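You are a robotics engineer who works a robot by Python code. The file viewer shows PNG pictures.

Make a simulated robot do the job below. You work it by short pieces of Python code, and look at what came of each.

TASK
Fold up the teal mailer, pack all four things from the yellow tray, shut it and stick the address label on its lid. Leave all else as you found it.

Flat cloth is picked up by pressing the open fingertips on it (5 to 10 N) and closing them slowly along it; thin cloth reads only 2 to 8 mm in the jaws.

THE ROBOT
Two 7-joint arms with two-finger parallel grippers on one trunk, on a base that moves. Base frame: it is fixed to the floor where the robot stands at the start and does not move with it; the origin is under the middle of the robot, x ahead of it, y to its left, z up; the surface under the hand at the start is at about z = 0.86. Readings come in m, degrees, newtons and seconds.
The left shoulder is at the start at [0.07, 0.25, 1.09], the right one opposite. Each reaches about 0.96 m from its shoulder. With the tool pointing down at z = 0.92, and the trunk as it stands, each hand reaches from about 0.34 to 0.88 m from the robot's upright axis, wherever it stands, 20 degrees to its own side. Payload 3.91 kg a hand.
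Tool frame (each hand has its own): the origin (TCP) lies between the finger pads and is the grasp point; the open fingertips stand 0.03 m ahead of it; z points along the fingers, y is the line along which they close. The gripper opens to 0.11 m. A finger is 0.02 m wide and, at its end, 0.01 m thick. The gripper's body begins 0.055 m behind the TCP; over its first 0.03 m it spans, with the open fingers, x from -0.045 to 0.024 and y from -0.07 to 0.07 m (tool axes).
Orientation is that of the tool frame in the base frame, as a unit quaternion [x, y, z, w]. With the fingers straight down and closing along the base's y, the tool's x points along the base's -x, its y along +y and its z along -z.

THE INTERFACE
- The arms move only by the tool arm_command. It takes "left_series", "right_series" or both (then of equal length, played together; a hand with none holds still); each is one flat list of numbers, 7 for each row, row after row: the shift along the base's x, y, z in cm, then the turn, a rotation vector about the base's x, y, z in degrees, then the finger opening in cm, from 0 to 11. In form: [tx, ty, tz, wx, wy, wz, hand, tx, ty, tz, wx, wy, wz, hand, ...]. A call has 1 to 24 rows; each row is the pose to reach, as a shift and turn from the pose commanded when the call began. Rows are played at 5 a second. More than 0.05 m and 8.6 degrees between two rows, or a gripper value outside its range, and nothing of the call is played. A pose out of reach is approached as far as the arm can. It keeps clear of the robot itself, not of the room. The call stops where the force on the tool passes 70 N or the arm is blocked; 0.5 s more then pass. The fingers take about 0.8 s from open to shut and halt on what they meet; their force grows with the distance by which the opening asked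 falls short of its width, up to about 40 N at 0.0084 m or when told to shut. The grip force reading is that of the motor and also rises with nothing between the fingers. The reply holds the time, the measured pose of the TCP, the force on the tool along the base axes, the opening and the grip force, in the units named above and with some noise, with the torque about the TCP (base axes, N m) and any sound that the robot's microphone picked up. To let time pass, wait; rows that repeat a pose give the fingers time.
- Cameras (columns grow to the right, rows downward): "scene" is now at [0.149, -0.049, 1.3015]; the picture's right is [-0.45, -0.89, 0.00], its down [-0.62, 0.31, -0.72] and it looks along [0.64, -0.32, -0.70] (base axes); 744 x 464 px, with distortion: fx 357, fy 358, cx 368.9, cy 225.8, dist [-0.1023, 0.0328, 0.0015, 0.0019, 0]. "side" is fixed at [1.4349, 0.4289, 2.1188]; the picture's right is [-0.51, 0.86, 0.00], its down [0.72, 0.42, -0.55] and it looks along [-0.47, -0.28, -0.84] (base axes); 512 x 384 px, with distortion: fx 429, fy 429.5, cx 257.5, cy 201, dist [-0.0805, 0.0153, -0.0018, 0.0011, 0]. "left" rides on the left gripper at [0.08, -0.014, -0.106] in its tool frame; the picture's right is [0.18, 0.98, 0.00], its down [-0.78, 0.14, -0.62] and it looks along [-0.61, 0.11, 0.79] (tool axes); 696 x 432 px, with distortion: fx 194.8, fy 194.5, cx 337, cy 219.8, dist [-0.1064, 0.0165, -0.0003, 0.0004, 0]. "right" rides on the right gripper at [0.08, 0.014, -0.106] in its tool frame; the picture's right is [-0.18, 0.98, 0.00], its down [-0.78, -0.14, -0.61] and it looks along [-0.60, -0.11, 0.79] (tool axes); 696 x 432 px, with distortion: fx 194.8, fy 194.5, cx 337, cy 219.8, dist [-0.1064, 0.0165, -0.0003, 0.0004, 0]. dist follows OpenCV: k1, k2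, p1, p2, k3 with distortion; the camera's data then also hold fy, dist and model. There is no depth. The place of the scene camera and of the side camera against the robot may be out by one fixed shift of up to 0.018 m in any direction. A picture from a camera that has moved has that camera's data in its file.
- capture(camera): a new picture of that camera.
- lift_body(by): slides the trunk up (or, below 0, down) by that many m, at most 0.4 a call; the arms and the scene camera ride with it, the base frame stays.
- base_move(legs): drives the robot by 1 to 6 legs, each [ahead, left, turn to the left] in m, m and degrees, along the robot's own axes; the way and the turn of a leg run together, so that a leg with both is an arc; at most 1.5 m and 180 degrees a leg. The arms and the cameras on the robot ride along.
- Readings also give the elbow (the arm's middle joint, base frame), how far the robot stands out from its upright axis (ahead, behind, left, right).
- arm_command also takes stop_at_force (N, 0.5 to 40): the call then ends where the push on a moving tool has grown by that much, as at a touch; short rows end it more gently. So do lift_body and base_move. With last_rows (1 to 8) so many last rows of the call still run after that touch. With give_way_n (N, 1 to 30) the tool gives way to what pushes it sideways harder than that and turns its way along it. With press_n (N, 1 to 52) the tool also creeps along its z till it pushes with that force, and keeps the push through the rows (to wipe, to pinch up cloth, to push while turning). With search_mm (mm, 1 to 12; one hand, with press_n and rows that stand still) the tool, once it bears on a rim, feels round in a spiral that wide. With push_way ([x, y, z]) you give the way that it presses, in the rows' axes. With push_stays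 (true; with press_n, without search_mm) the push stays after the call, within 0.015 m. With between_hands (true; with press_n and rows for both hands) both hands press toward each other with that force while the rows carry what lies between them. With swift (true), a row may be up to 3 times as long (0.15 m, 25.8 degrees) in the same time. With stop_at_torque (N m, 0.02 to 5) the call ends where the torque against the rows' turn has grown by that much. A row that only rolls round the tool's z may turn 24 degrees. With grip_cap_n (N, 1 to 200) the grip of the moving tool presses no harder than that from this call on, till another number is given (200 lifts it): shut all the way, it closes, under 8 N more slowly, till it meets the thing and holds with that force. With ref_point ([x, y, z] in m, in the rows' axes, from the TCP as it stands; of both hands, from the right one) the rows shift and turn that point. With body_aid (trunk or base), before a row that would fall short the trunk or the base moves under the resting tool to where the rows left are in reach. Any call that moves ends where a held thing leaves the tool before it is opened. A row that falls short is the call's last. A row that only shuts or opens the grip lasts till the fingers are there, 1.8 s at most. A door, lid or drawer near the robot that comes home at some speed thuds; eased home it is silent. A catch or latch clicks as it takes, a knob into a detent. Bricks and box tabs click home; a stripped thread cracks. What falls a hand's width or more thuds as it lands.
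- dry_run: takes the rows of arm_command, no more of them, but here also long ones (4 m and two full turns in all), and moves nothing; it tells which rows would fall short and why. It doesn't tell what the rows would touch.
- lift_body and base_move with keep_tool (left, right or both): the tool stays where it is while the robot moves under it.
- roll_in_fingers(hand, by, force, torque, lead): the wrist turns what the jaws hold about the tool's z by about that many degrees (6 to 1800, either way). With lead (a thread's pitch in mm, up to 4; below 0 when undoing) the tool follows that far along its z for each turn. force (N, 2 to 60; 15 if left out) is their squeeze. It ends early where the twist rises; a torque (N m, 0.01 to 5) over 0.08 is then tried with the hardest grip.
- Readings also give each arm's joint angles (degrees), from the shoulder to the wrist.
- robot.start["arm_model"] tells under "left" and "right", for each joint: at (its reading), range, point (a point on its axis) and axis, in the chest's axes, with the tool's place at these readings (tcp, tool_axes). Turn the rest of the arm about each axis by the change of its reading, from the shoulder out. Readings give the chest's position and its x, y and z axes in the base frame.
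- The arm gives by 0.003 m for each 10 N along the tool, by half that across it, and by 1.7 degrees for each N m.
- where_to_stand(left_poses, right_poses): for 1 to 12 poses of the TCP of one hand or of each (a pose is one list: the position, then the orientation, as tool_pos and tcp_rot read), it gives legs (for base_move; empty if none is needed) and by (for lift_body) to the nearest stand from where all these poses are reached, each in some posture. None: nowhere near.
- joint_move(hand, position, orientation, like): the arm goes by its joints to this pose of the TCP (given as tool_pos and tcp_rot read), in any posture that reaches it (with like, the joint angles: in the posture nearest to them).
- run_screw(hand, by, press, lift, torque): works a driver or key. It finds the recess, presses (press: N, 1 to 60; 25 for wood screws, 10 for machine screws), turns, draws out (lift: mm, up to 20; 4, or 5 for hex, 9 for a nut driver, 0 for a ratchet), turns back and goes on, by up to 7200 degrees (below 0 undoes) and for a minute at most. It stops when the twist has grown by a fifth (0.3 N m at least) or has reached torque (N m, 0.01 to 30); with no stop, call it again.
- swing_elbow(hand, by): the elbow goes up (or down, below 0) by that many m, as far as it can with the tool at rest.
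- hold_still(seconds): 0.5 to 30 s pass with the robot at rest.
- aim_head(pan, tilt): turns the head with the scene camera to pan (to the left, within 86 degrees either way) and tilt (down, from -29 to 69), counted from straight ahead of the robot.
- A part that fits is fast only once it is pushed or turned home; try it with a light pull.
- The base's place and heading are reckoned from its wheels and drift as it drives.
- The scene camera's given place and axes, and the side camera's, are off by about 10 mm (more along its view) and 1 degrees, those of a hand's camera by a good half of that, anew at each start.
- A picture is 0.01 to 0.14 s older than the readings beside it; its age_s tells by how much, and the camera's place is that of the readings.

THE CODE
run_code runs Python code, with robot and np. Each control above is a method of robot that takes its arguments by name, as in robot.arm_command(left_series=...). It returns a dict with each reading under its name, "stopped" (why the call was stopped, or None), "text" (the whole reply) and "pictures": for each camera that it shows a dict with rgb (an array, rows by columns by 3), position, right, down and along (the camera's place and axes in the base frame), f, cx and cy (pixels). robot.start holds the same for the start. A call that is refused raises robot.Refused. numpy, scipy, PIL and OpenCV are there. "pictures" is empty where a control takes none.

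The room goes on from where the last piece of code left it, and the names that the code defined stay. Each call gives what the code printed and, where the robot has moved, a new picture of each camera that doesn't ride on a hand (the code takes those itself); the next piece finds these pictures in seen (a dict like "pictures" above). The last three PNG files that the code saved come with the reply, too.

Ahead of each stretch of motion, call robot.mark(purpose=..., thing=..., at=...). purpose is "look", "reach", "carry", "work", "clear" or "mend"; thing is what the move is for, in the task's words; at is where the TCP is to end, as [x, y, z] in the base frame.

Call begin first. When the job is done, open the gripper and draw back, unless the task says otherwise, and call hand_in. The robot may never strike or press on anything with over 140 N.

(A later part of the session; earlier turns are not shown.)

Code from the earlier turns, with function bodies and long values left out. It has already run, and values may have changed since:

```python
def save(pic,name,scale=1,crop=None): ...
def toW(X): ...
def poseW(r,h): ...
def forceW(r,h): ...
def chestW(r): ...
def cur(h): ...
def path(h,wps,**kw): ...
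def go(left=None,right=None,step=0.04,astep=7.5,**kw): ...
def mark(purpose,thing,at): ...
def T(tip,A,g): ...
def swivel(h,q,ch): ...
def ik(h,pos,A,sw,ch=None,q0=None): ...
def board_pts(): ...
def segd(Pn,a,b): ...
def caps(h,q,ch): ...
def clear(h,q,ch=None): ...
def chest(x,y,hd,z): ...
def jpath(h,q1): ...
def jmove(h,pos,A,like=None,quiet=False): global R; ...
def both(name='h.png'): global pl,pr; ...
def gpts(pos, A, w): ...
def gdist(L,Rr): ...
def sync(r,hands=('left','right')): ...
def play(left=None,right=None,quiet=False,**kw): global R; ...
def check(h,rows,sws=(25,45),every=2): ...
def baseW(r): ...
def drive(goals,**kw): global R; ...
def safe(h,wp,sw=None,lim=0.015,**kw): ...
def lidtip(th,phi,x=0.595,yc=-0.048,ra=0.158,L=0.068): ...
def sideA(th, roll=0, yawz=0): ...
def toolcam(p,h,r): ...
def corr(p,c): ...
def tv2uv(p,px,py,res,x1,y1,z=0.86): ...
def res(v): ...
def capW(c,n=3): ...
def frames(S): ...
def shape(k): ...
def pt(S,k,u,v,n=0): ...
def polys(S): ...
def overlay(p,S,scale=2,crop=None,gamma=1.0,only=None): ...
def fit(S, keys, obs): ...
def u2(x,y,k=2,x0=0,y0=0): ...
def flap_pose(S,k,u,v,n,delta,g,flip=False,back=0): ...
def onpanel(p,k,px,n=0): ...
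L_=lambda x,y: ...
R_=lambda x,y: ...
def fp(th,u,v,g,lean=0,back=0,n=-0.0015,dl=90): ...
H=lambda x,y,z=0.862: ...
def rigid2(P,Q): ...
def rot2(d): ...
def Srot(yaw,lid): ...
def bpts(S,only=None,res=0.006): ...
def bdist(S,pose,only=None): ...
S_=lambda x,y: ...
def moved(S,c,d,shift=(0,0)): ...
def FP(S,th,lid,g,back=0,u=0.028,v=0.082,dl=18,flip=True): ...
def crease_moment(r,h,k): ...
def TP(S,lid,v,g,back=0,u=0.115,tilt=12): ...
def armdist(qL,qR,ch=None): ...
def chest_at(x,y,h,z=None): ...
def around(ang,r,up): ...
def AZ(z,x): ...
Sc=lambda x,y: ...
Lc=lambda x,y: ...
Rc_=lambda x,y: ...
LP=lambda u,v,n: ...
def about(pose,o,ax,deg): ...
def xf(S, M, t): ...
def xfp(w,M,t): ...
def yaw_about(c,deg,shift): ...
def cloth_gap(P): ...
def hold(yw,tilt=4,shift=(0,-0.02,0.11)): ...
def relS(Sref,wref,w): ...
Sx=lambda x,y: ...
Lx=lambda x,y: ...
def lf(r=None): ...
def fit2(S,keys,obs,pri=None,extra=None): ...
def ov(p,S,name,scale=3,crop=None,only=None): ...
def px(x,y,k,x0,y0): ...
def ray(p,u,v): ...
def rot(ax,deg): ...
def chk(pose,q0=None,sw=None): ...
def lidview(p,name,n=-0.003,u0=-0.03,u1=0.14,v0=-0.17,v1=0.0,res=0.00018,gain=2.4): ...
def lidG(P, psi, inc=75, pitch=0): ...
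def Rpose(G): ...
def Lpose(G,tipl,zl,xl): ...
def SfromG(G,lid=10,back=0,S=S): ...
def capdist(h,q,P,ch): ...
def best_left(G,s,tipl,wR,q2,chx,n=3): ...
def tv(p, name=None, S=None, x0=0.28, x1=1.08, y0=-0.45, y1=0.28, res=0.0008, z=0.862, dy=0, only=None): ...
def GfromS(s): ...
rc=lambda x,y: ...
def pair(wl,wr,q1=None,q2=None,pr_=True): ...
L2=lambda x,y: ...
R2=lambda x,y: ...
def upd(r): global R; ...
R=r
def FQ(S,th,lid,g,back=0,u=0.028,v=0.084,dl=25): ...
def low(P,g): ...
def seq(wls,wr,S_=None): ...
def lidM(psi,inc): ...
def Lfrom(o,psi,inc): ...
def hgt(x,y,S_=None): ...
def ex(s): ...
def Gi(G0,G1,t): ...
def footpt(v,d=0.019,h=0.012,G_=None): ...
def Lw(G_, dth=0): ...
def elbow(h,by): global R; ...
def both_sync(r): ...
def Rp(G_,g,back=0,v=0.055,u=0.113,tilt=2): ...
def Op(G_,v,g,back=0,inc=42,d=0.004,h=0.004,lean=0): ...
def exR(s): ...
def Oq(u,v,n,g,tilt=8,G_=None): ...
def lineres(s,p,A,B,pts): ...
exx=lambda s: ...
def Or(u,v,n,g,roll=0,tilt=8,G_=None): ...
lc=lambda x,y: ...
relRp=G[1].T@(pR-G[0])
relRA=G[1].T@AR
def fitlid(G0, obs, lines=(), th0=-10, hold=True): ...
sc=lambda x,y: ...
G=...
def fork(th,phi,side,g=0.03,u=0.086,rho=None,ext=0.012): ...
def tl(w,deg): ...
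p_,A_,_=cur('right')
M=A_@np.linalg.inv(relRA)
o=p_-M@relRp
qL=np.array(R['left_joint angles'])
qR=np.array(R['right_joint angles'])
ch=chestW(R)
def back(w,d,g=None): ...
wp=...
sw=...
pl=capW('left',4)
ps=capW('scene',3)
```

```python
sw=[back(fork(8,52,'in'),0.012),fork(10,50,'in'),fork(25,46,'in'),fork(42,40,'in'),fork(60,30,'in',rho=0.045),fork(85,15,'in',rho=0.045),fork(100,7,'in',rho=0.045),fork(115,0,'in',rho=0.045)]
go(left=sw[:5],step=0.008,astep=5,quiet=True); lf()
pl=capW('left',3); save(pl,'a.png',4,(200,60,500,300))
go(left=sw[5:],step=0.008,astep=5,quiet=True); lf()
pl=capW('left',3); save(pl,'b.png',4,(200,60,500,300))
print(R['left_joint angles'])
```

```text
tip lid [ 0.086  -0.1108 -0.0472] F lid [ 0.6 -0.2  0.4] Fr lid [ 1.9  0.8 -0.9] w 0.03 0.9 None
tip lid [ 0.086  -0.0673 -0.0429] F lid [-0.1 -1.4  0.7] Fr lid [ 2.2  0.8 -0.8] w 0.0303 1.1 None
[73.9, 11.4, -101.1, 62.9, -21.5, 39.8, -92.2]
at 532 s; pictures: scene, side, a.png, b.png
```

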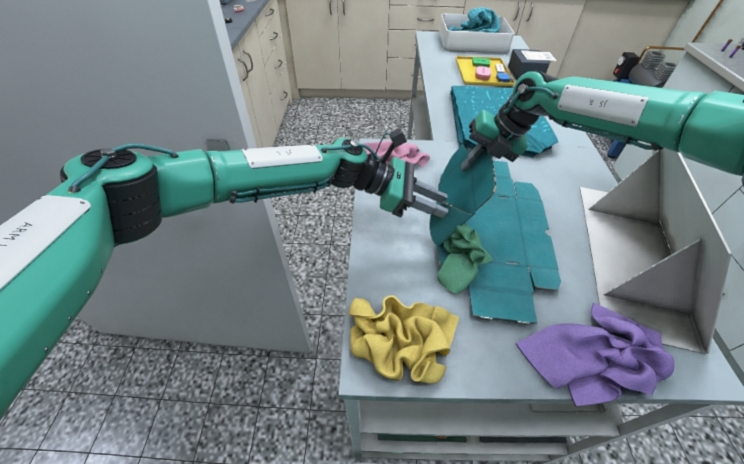

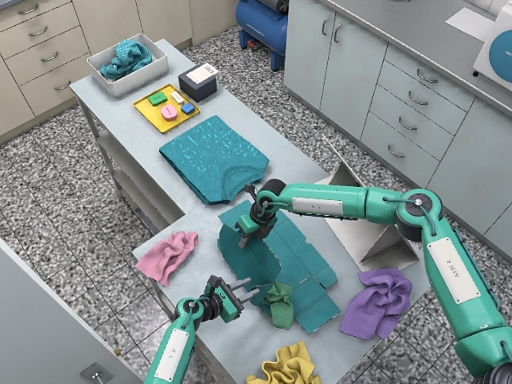

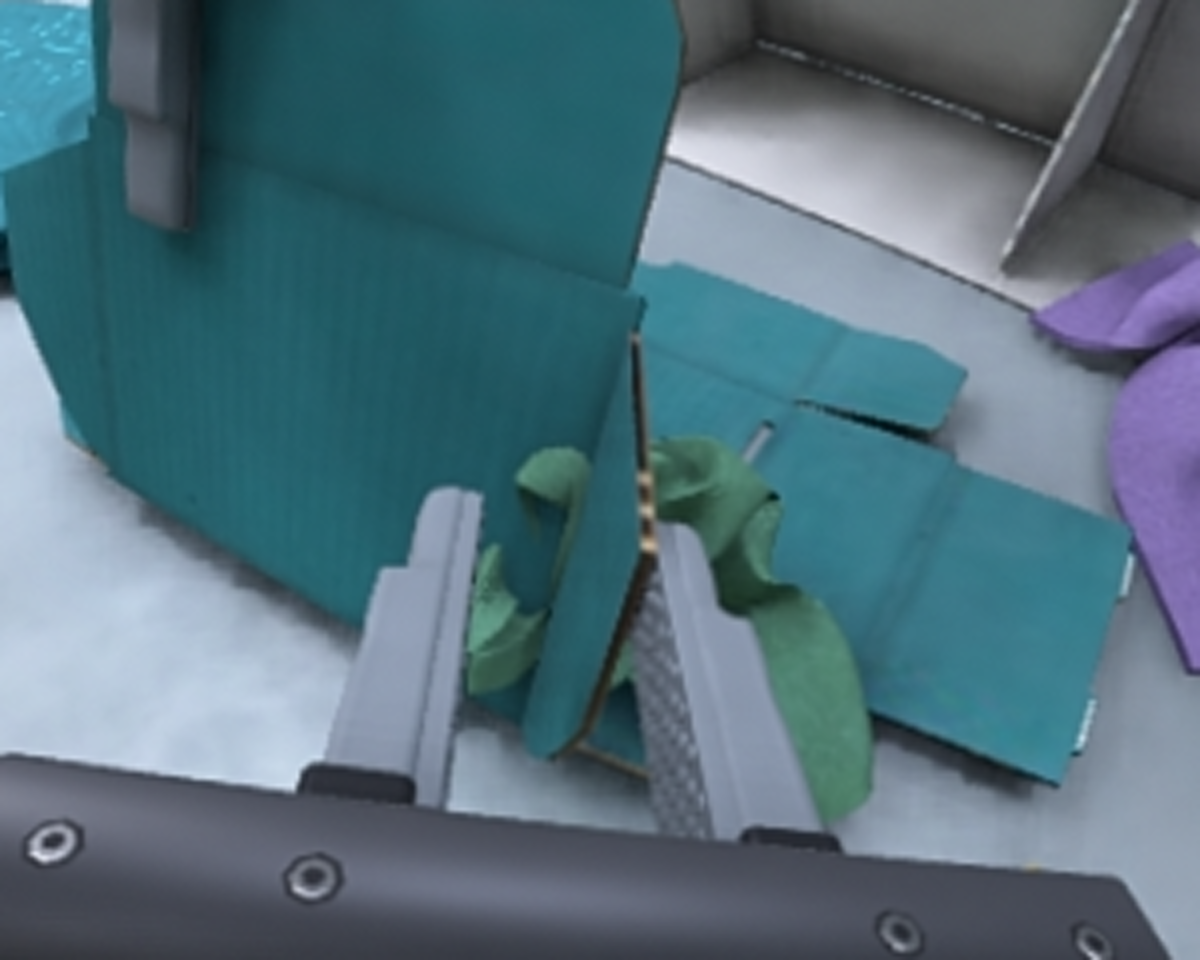

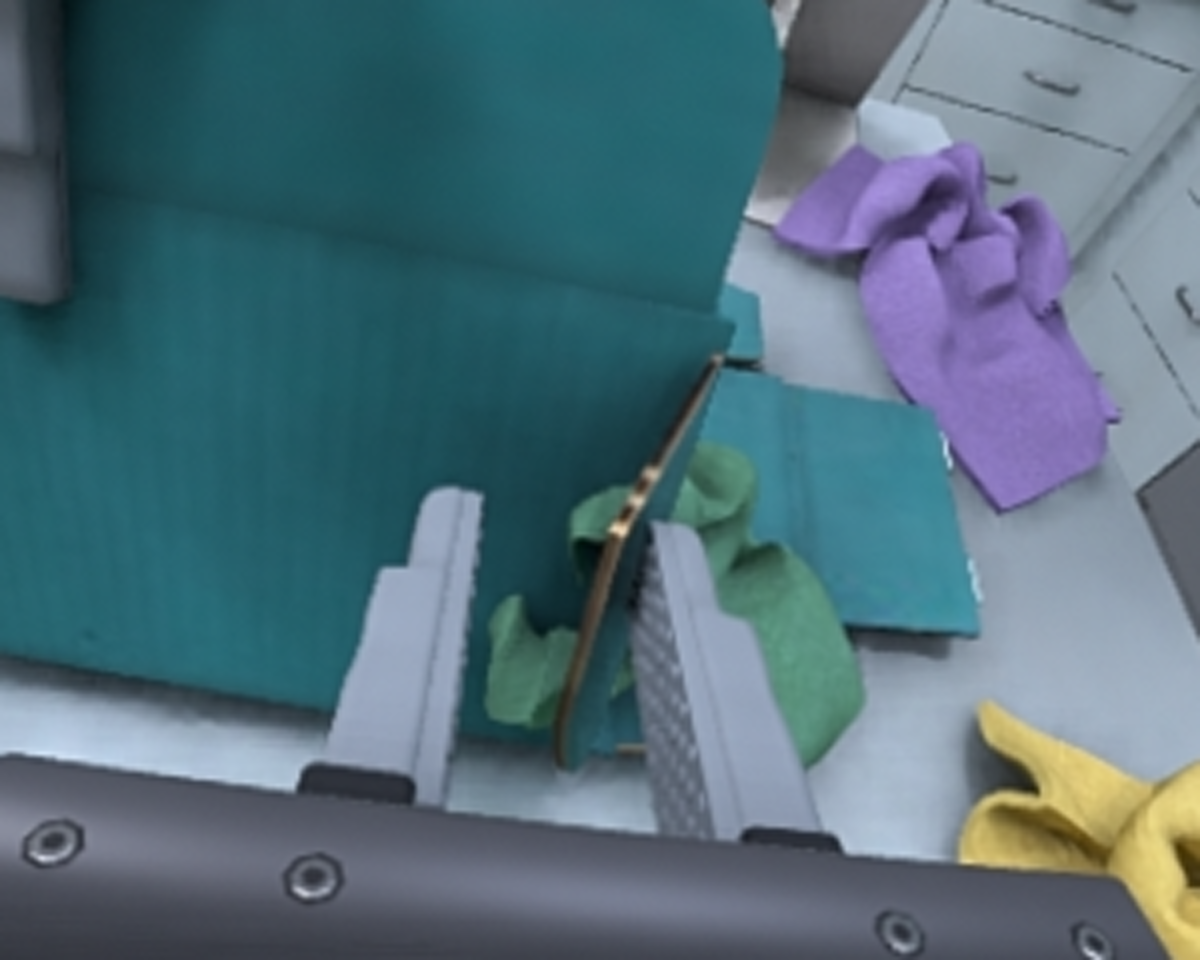

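```python
qL=np.array(R['left_joint angles']);ch=chestW(R);swL=swivel('left',qL,ch); print(swL,clear('left',qL)[1],toW(R['left_elbow']))
wp=[Or(0.08,-0.08,-0.05,0.035,0,0),Or(0.07,-0.082,-0.068,0.04,0,0),Or(0.04,-0.074,-0.066,0.046,0,0),Or(0.034,-0.076,-0.035,0.046,0,0)]
for w in wp+[Or(0.034,-0.078,-0.012,0.046,0,0),Or(0.09,-0.06,-0.012,0,100,0)]: pair(w,cur('right'))
go(left=wp,step=0.012,quiet=True); lf()
qL=np.array(R['left_joint angles']);print(qL,clear('left',qL)[1],toW(R['left_elbow']))
pl=capW('left',4); save(pl,'a.png',6,(250,100,450,260)); lidview(pl,'b.png')
```

```text
4.266608416344424 0.128 [0.4364 0.4758 1.1939]
[  74.   13. -101.   66.  -23.   38.  -91.] 0.0 [  88.   34. -109.   62.  -60.   56.   26.] 0.0 arm 0.124 g 0.096 door 0.128 board 0.091
[  73.   16. -101.   67.  -23.   39.  -92.] 0.0 [  88.   34. -109.   62.  -60.   56.   26.] 0.0 arm 0.143 g 0.106 door 0.117 board 0.091
[  71.   15. -101.   63.  -21.   42.  -96.] 0.0 [  88.   34. -109.   62.  -60.   56.   26.] 0.0 arm 0.15 g 0.108 door 0.109 board 0.091
[  70.   11. -102.   59.  -20.   41.  -98.] 0.0 [  88.   34. -109.   62.  -60.   56.   26.] 0.0 arm 0.133 g 0.103 door 0.129 board 0.091
[  69.    8. -103.   57.  -19.   40.  -99.] 0.0 [  88.   34. -109.   62.  -60.   56.   26.] 0.0 arm 0.12 g 0.098 door 0.144 board 0.091
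[  73.    6. -102.   57.  -20.   40.    7.] 0.0 [  88.   34. -109.   62.  -60.   56.   26.] 0.0 arm 0.07 g 0.052 door 0.147 board 0.091
tip lid [ 0.034 -0.076 -0.035] F lid [-0.6 -0.4 -0.4] Fr lid [ 2.2 -0.1 -1. ] w 0.0462 0.0 None
[ 68.5  11.5 -99.6  59.7 -23.1  41.4 -96.2] 0.129 [0.4258 0.4774 1.1608]
at 534 s; pictures: scene, side, a.png, b.png
```

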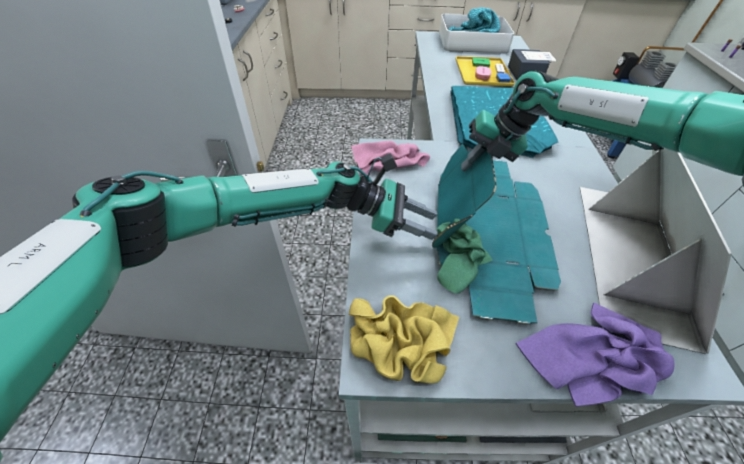

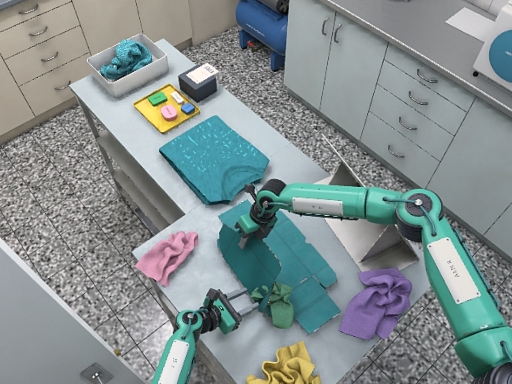

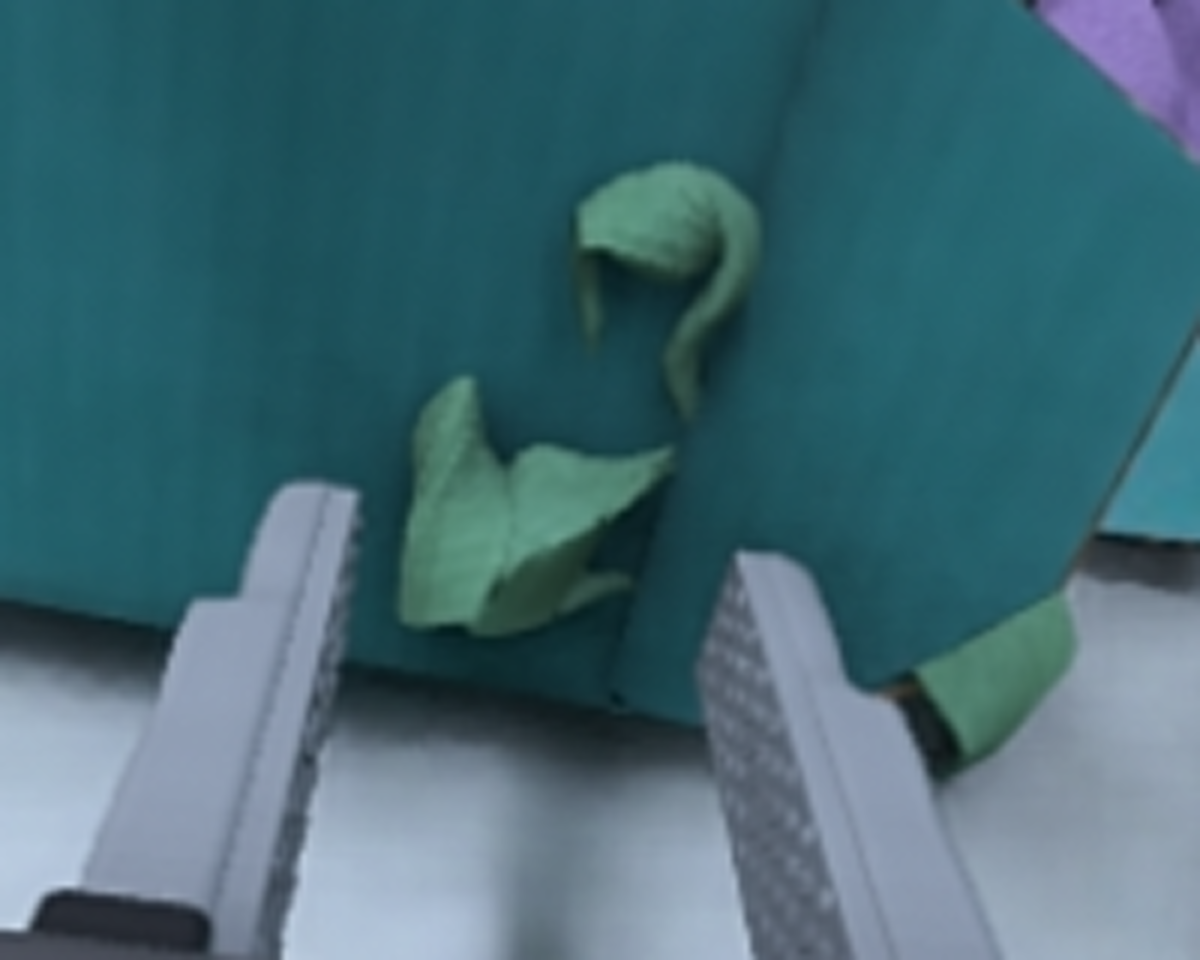

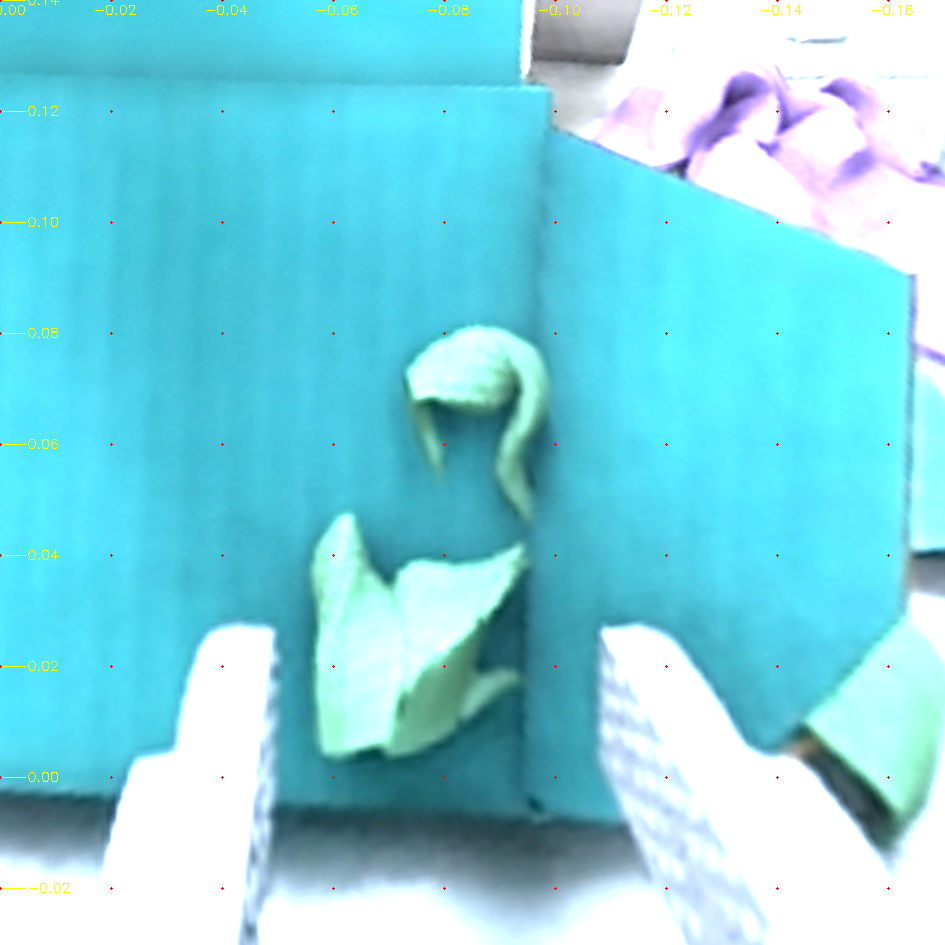

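```python
go(left=[Or(0.035,-0.072,-0.013,0.044,0,0)],step=0.012,quiet=True)
play(left=[Or(0.035,-0.072,-0.013,g,0,0) for g in (0.03,0.015,0.0,0.0)],quiet=True); lf()
pl=capW('left',3); save(pl,'a.png',6,(250,100,450,260))
go(left=[Or(0.045,-0.056,-0.013,0,0,0)],step=0.004,quiet=True,stop_at_force=4); lf()
pl=capW('left',4); save(pl,'b.png',6,(250,100,450,260)); lidview(pl,'c.png')
```

```text
tip lid [ 0.035 -0.072 -0.013] F lid [-0.4  1.  -0.3] Fr lid [ 2.1  0.3 -0.4] w 0.002 40.1 None
tip lid [ 0.0439 -0.0541 -0.0126] F lid [ 0.6 -0.1  0. ] Fr lid [ 1.4 -0.4 -0.5] w 0.002 40.3 None
at 538 s; pictures: scene, side, a.png, b.png, c.png
```

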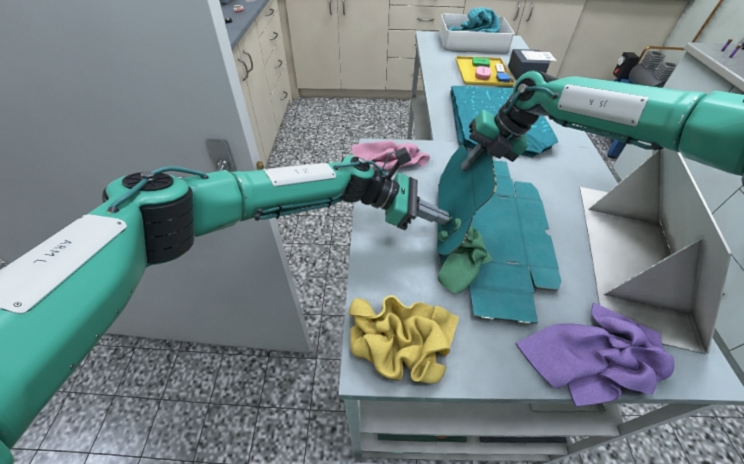

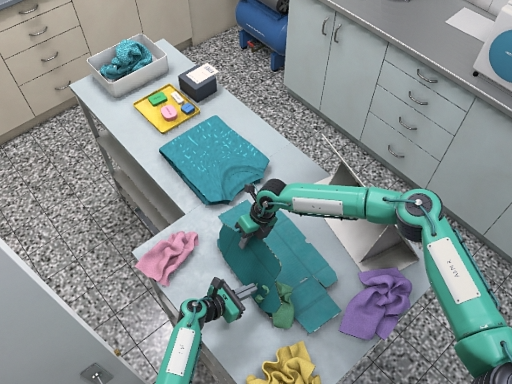

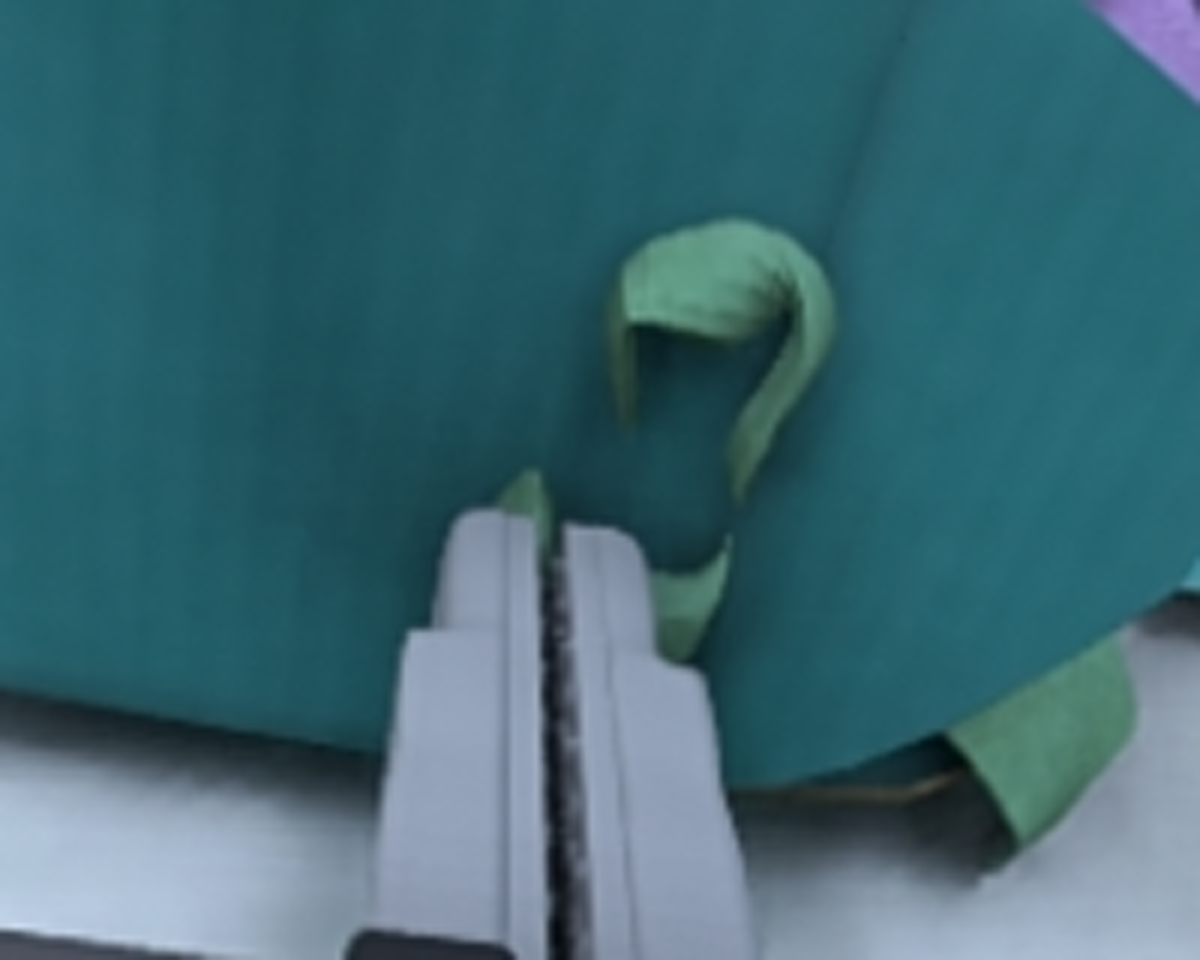

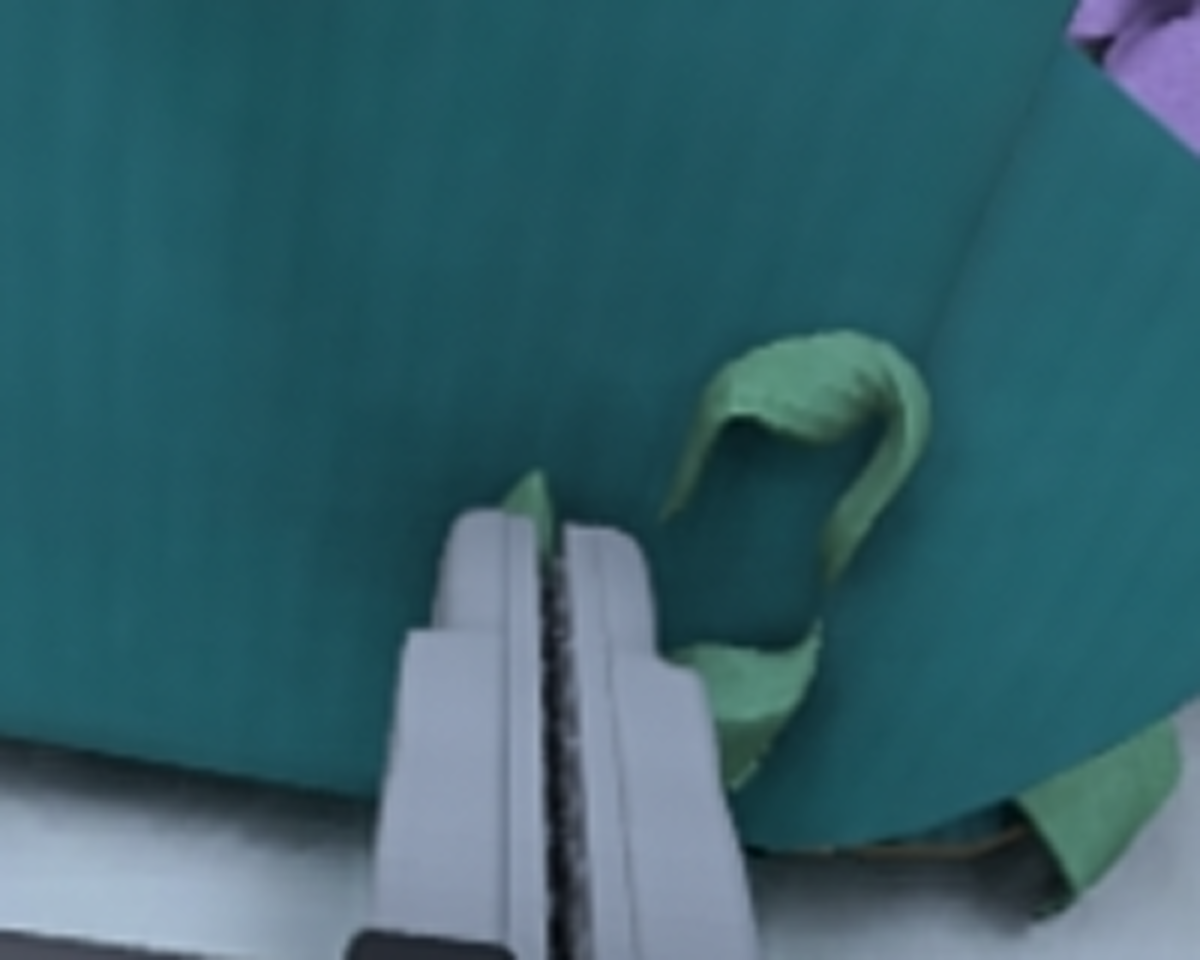

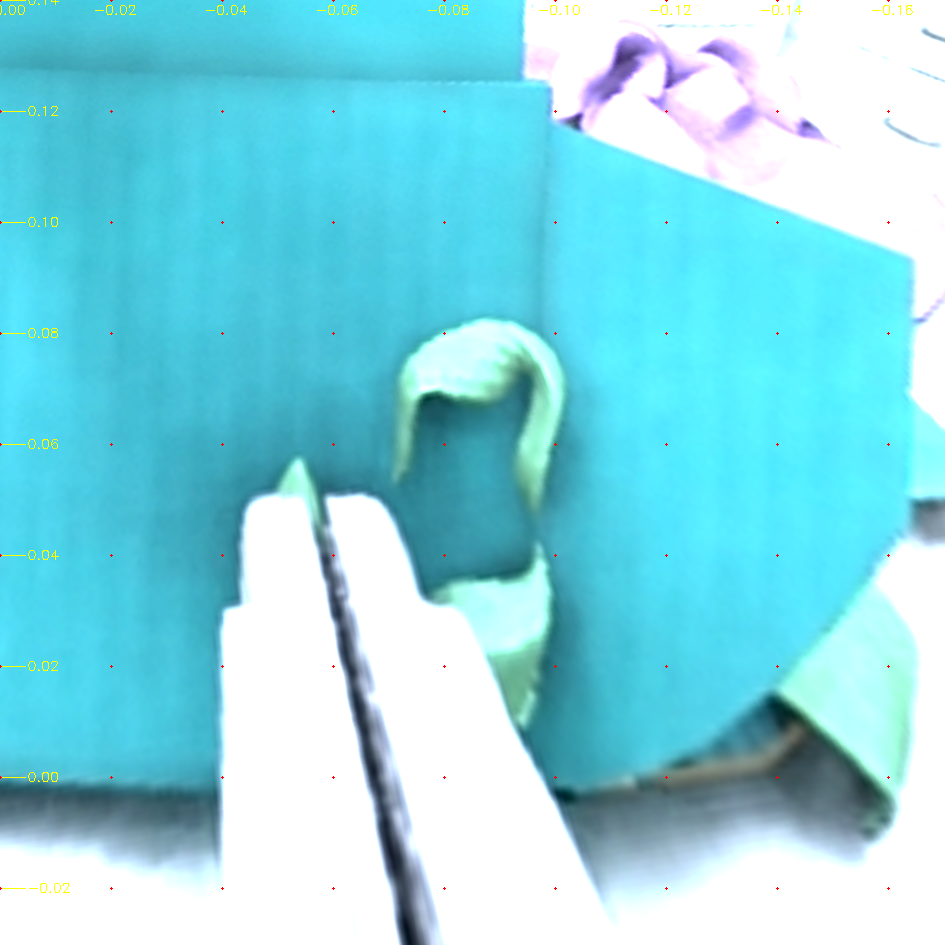

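```python
go(left=[Or(0.062,-0.036,-0.013,0,0,0)],step=0.004,quiet=True,stop_at_force=4); lf()
pl=capW('left',4); save(pl,'b.png',5,(260,100,500,290)); lidview(pl,'c.png')
```

```text
tip lid [ 0.062 -0.036 -0.013] F lid [-0.6  0.3  0.1] Fr lid [ 2.5  0.7 -0. ] w 0.002 40.3 None
at 540 s; pictures: scene, side, b.png, c.png
```

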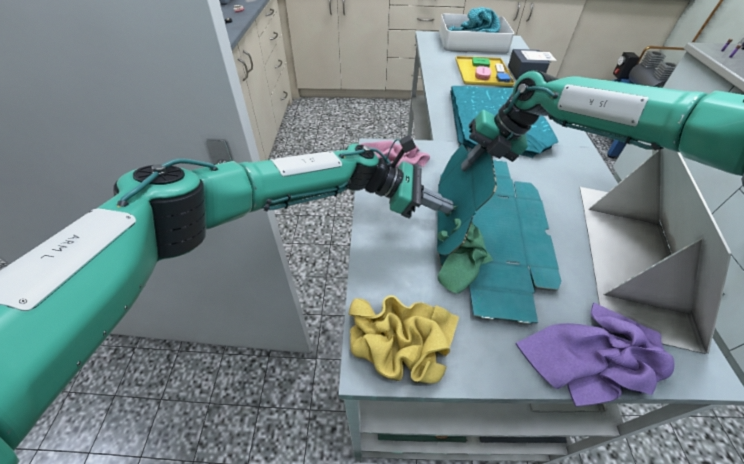

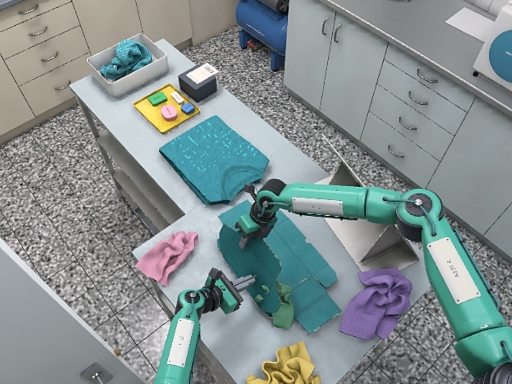

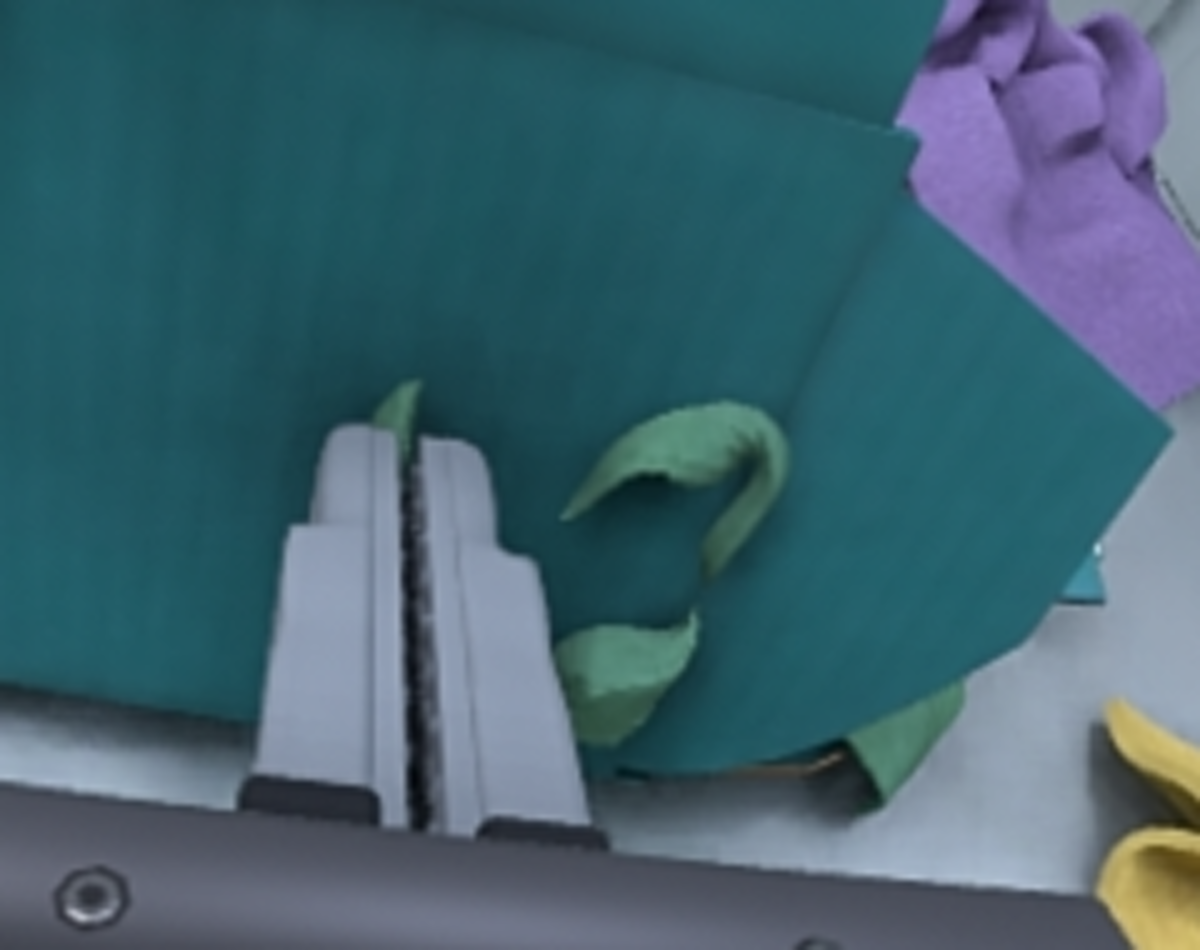

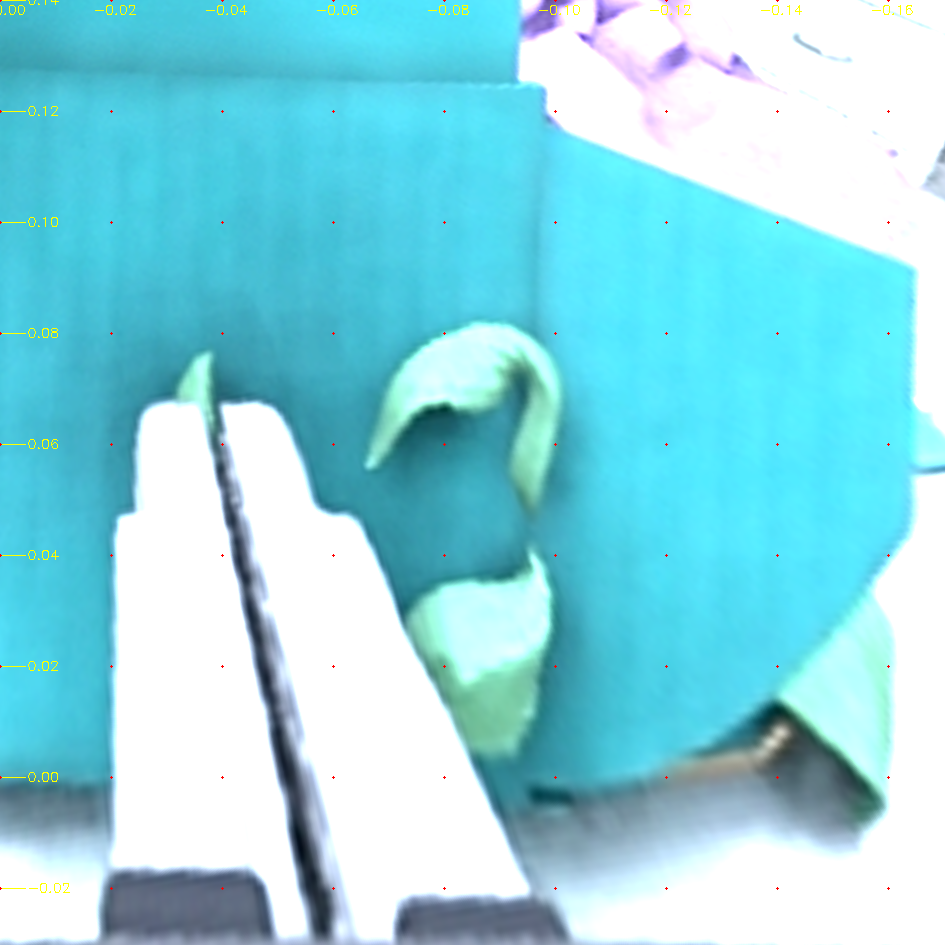

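```python
qL=np.array(R['left_joint angles']);ch=chestW(R);swL=swivel('left',qL,ch); print(qL)
wp=[Or(0.086,-0.046,-0.012,0,-30,0),Or(0.104,-0.068,-0.011,0,-60,0)]
for w in wp+[Or(0.121,-0.098,-0.011,0,-60,0),Or(0.135,-0.125,-0.011,0,-60,0)]: pair(w,cur('right'))
go(left=wp,step=0.005,astep=6,quiet=True,stop_at_force=4); lf()
pl=capW('left',4); save(pl,'b.png',4,(170,40,470,290)); lidview(pl,'c.png',u0=0,u1=0.16,v0=-0.17,v1=-0.01)
print(R['left_joint angles'])
```

```text
[ 70.4   3.7 -99.7  47.8 -21.2  45.9 -96. ]
[  72.    4. -100.   52.  -22.   43. -123.] 0.0 [  88.   34. -109.   62.  -60.   56.   26.] 0.0 arm 0.07 g 0.056 door 0.144 board 0.091
[  73.    7. -100.   60.  -25.   39. -149.] 0.0 [  88.   34. -109.   62.  -60.   56.   26.] 0.0 arm 0.054 g 0.048 door 0.151 board 0.091
[  74.   10. -100.   69.  -28.   33. -144.] 0.0 [  88.   34. -109.   62.  -60.   56.   26.] 0.0 arm 0.062 g 0.049 door 0.161 board 0.091
[  75.   12. -100.   76.  -31.   29. -139.] 0.0 [  88.   34. -109.   62.  -60.   56.   26.] 0.0 arm 0.075 g 0.062 door 0.172 board 0.091
tip lid [ 0.104 -0.068 -0.011] F lid [ 0.5 -0.   0. ] Fr lid [ 1.1 -0.3 -0.5] w 0.002 40.1 None
[69.1, 8.1, -91.7, 61.3, -36.7, 40.6, -142.8]
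at 543 s; pictures: scene, side, b.png, c.png
```

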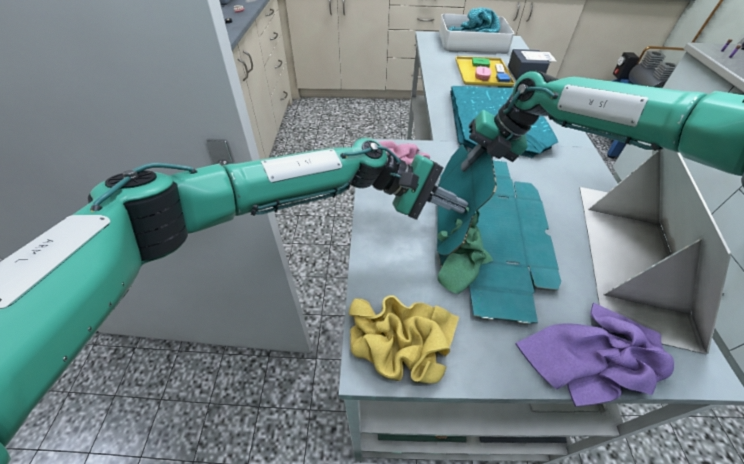

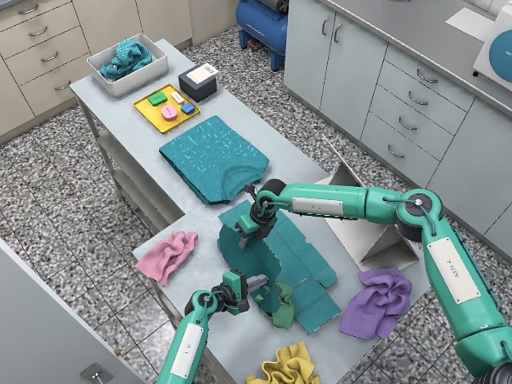

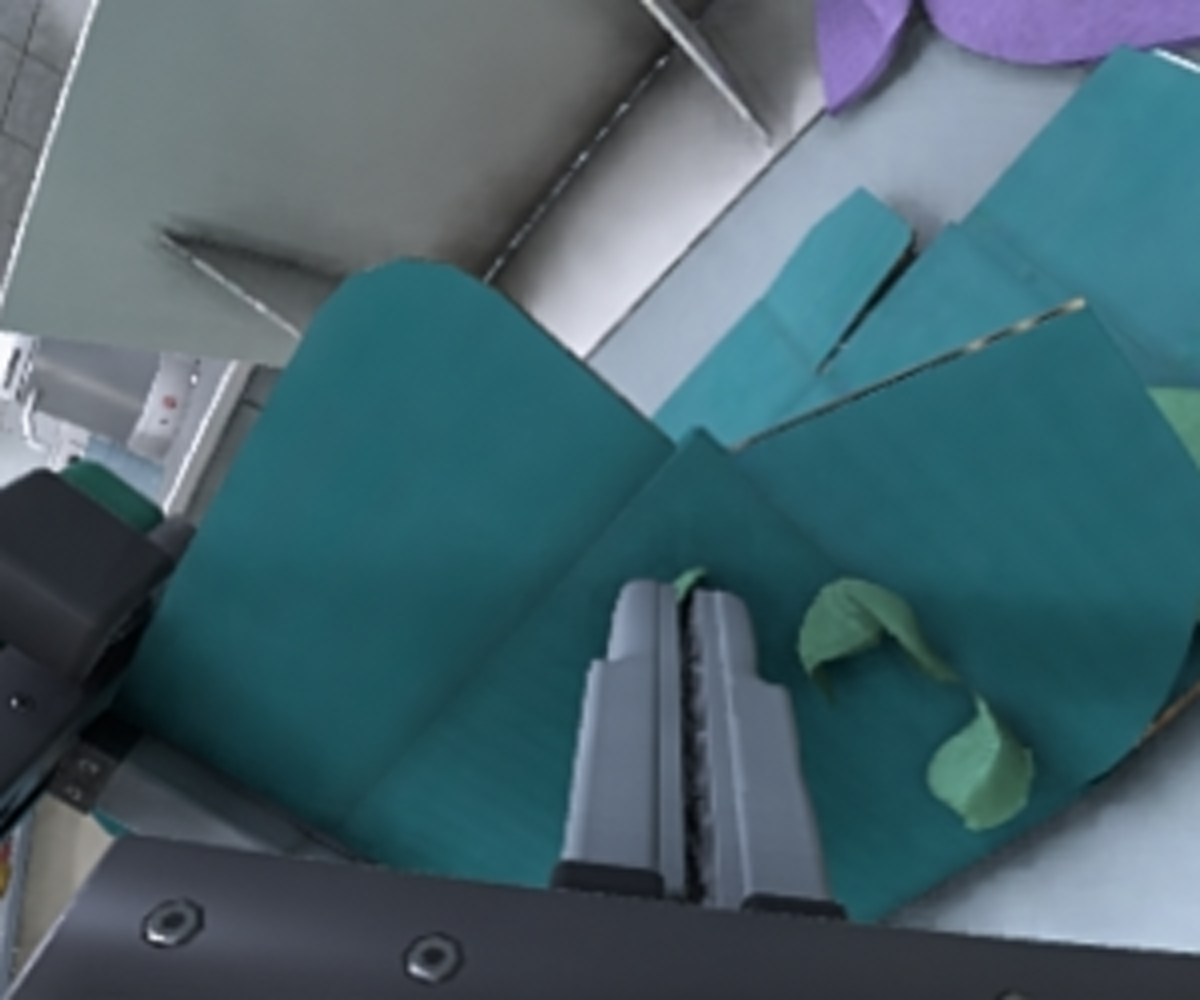

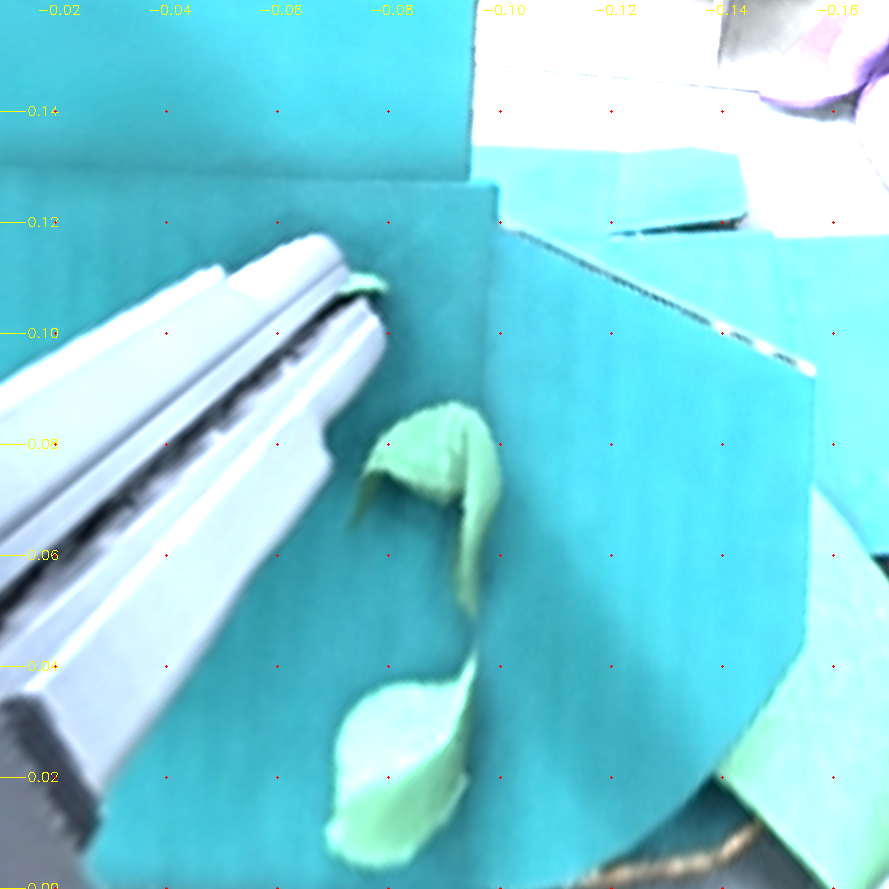

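```python
wp=[Or(0.1145,-0.075,-0.010,0,-68,0),Or(0.1245,-0.099,-0.010,0,-68,0),Or(0.131,-0.118,-0.010,0,-68,0)]
go(left=wp,step=0.004,astep=6,quiet=True,stop_at_force=4); lf()
pl=capW('left',4); save(pl,'b.png',4,(220,60,520,310)); lidview(pl,'c.png',u0=0,u1=0.16,v0=-0.17,v1=-0.01)
ps=capW('scene',3); save(ps,'a.png',7,(390,160,520,300))
```

```text
tip lid [ 0.125  -0.0976 -0.0108] F lid [ 2.1 -0.8 -1.2] Fr lid [ 0.3 -1.4  0.5] w 0.002 40.0 stopped in row 12 (left hand): the force on the tool changed by as much as was asked; the commanded pose now lies on the row's line, as far along as the tool got
at 546 s; pictures: scene, side, b.png, c.png, a.png
```

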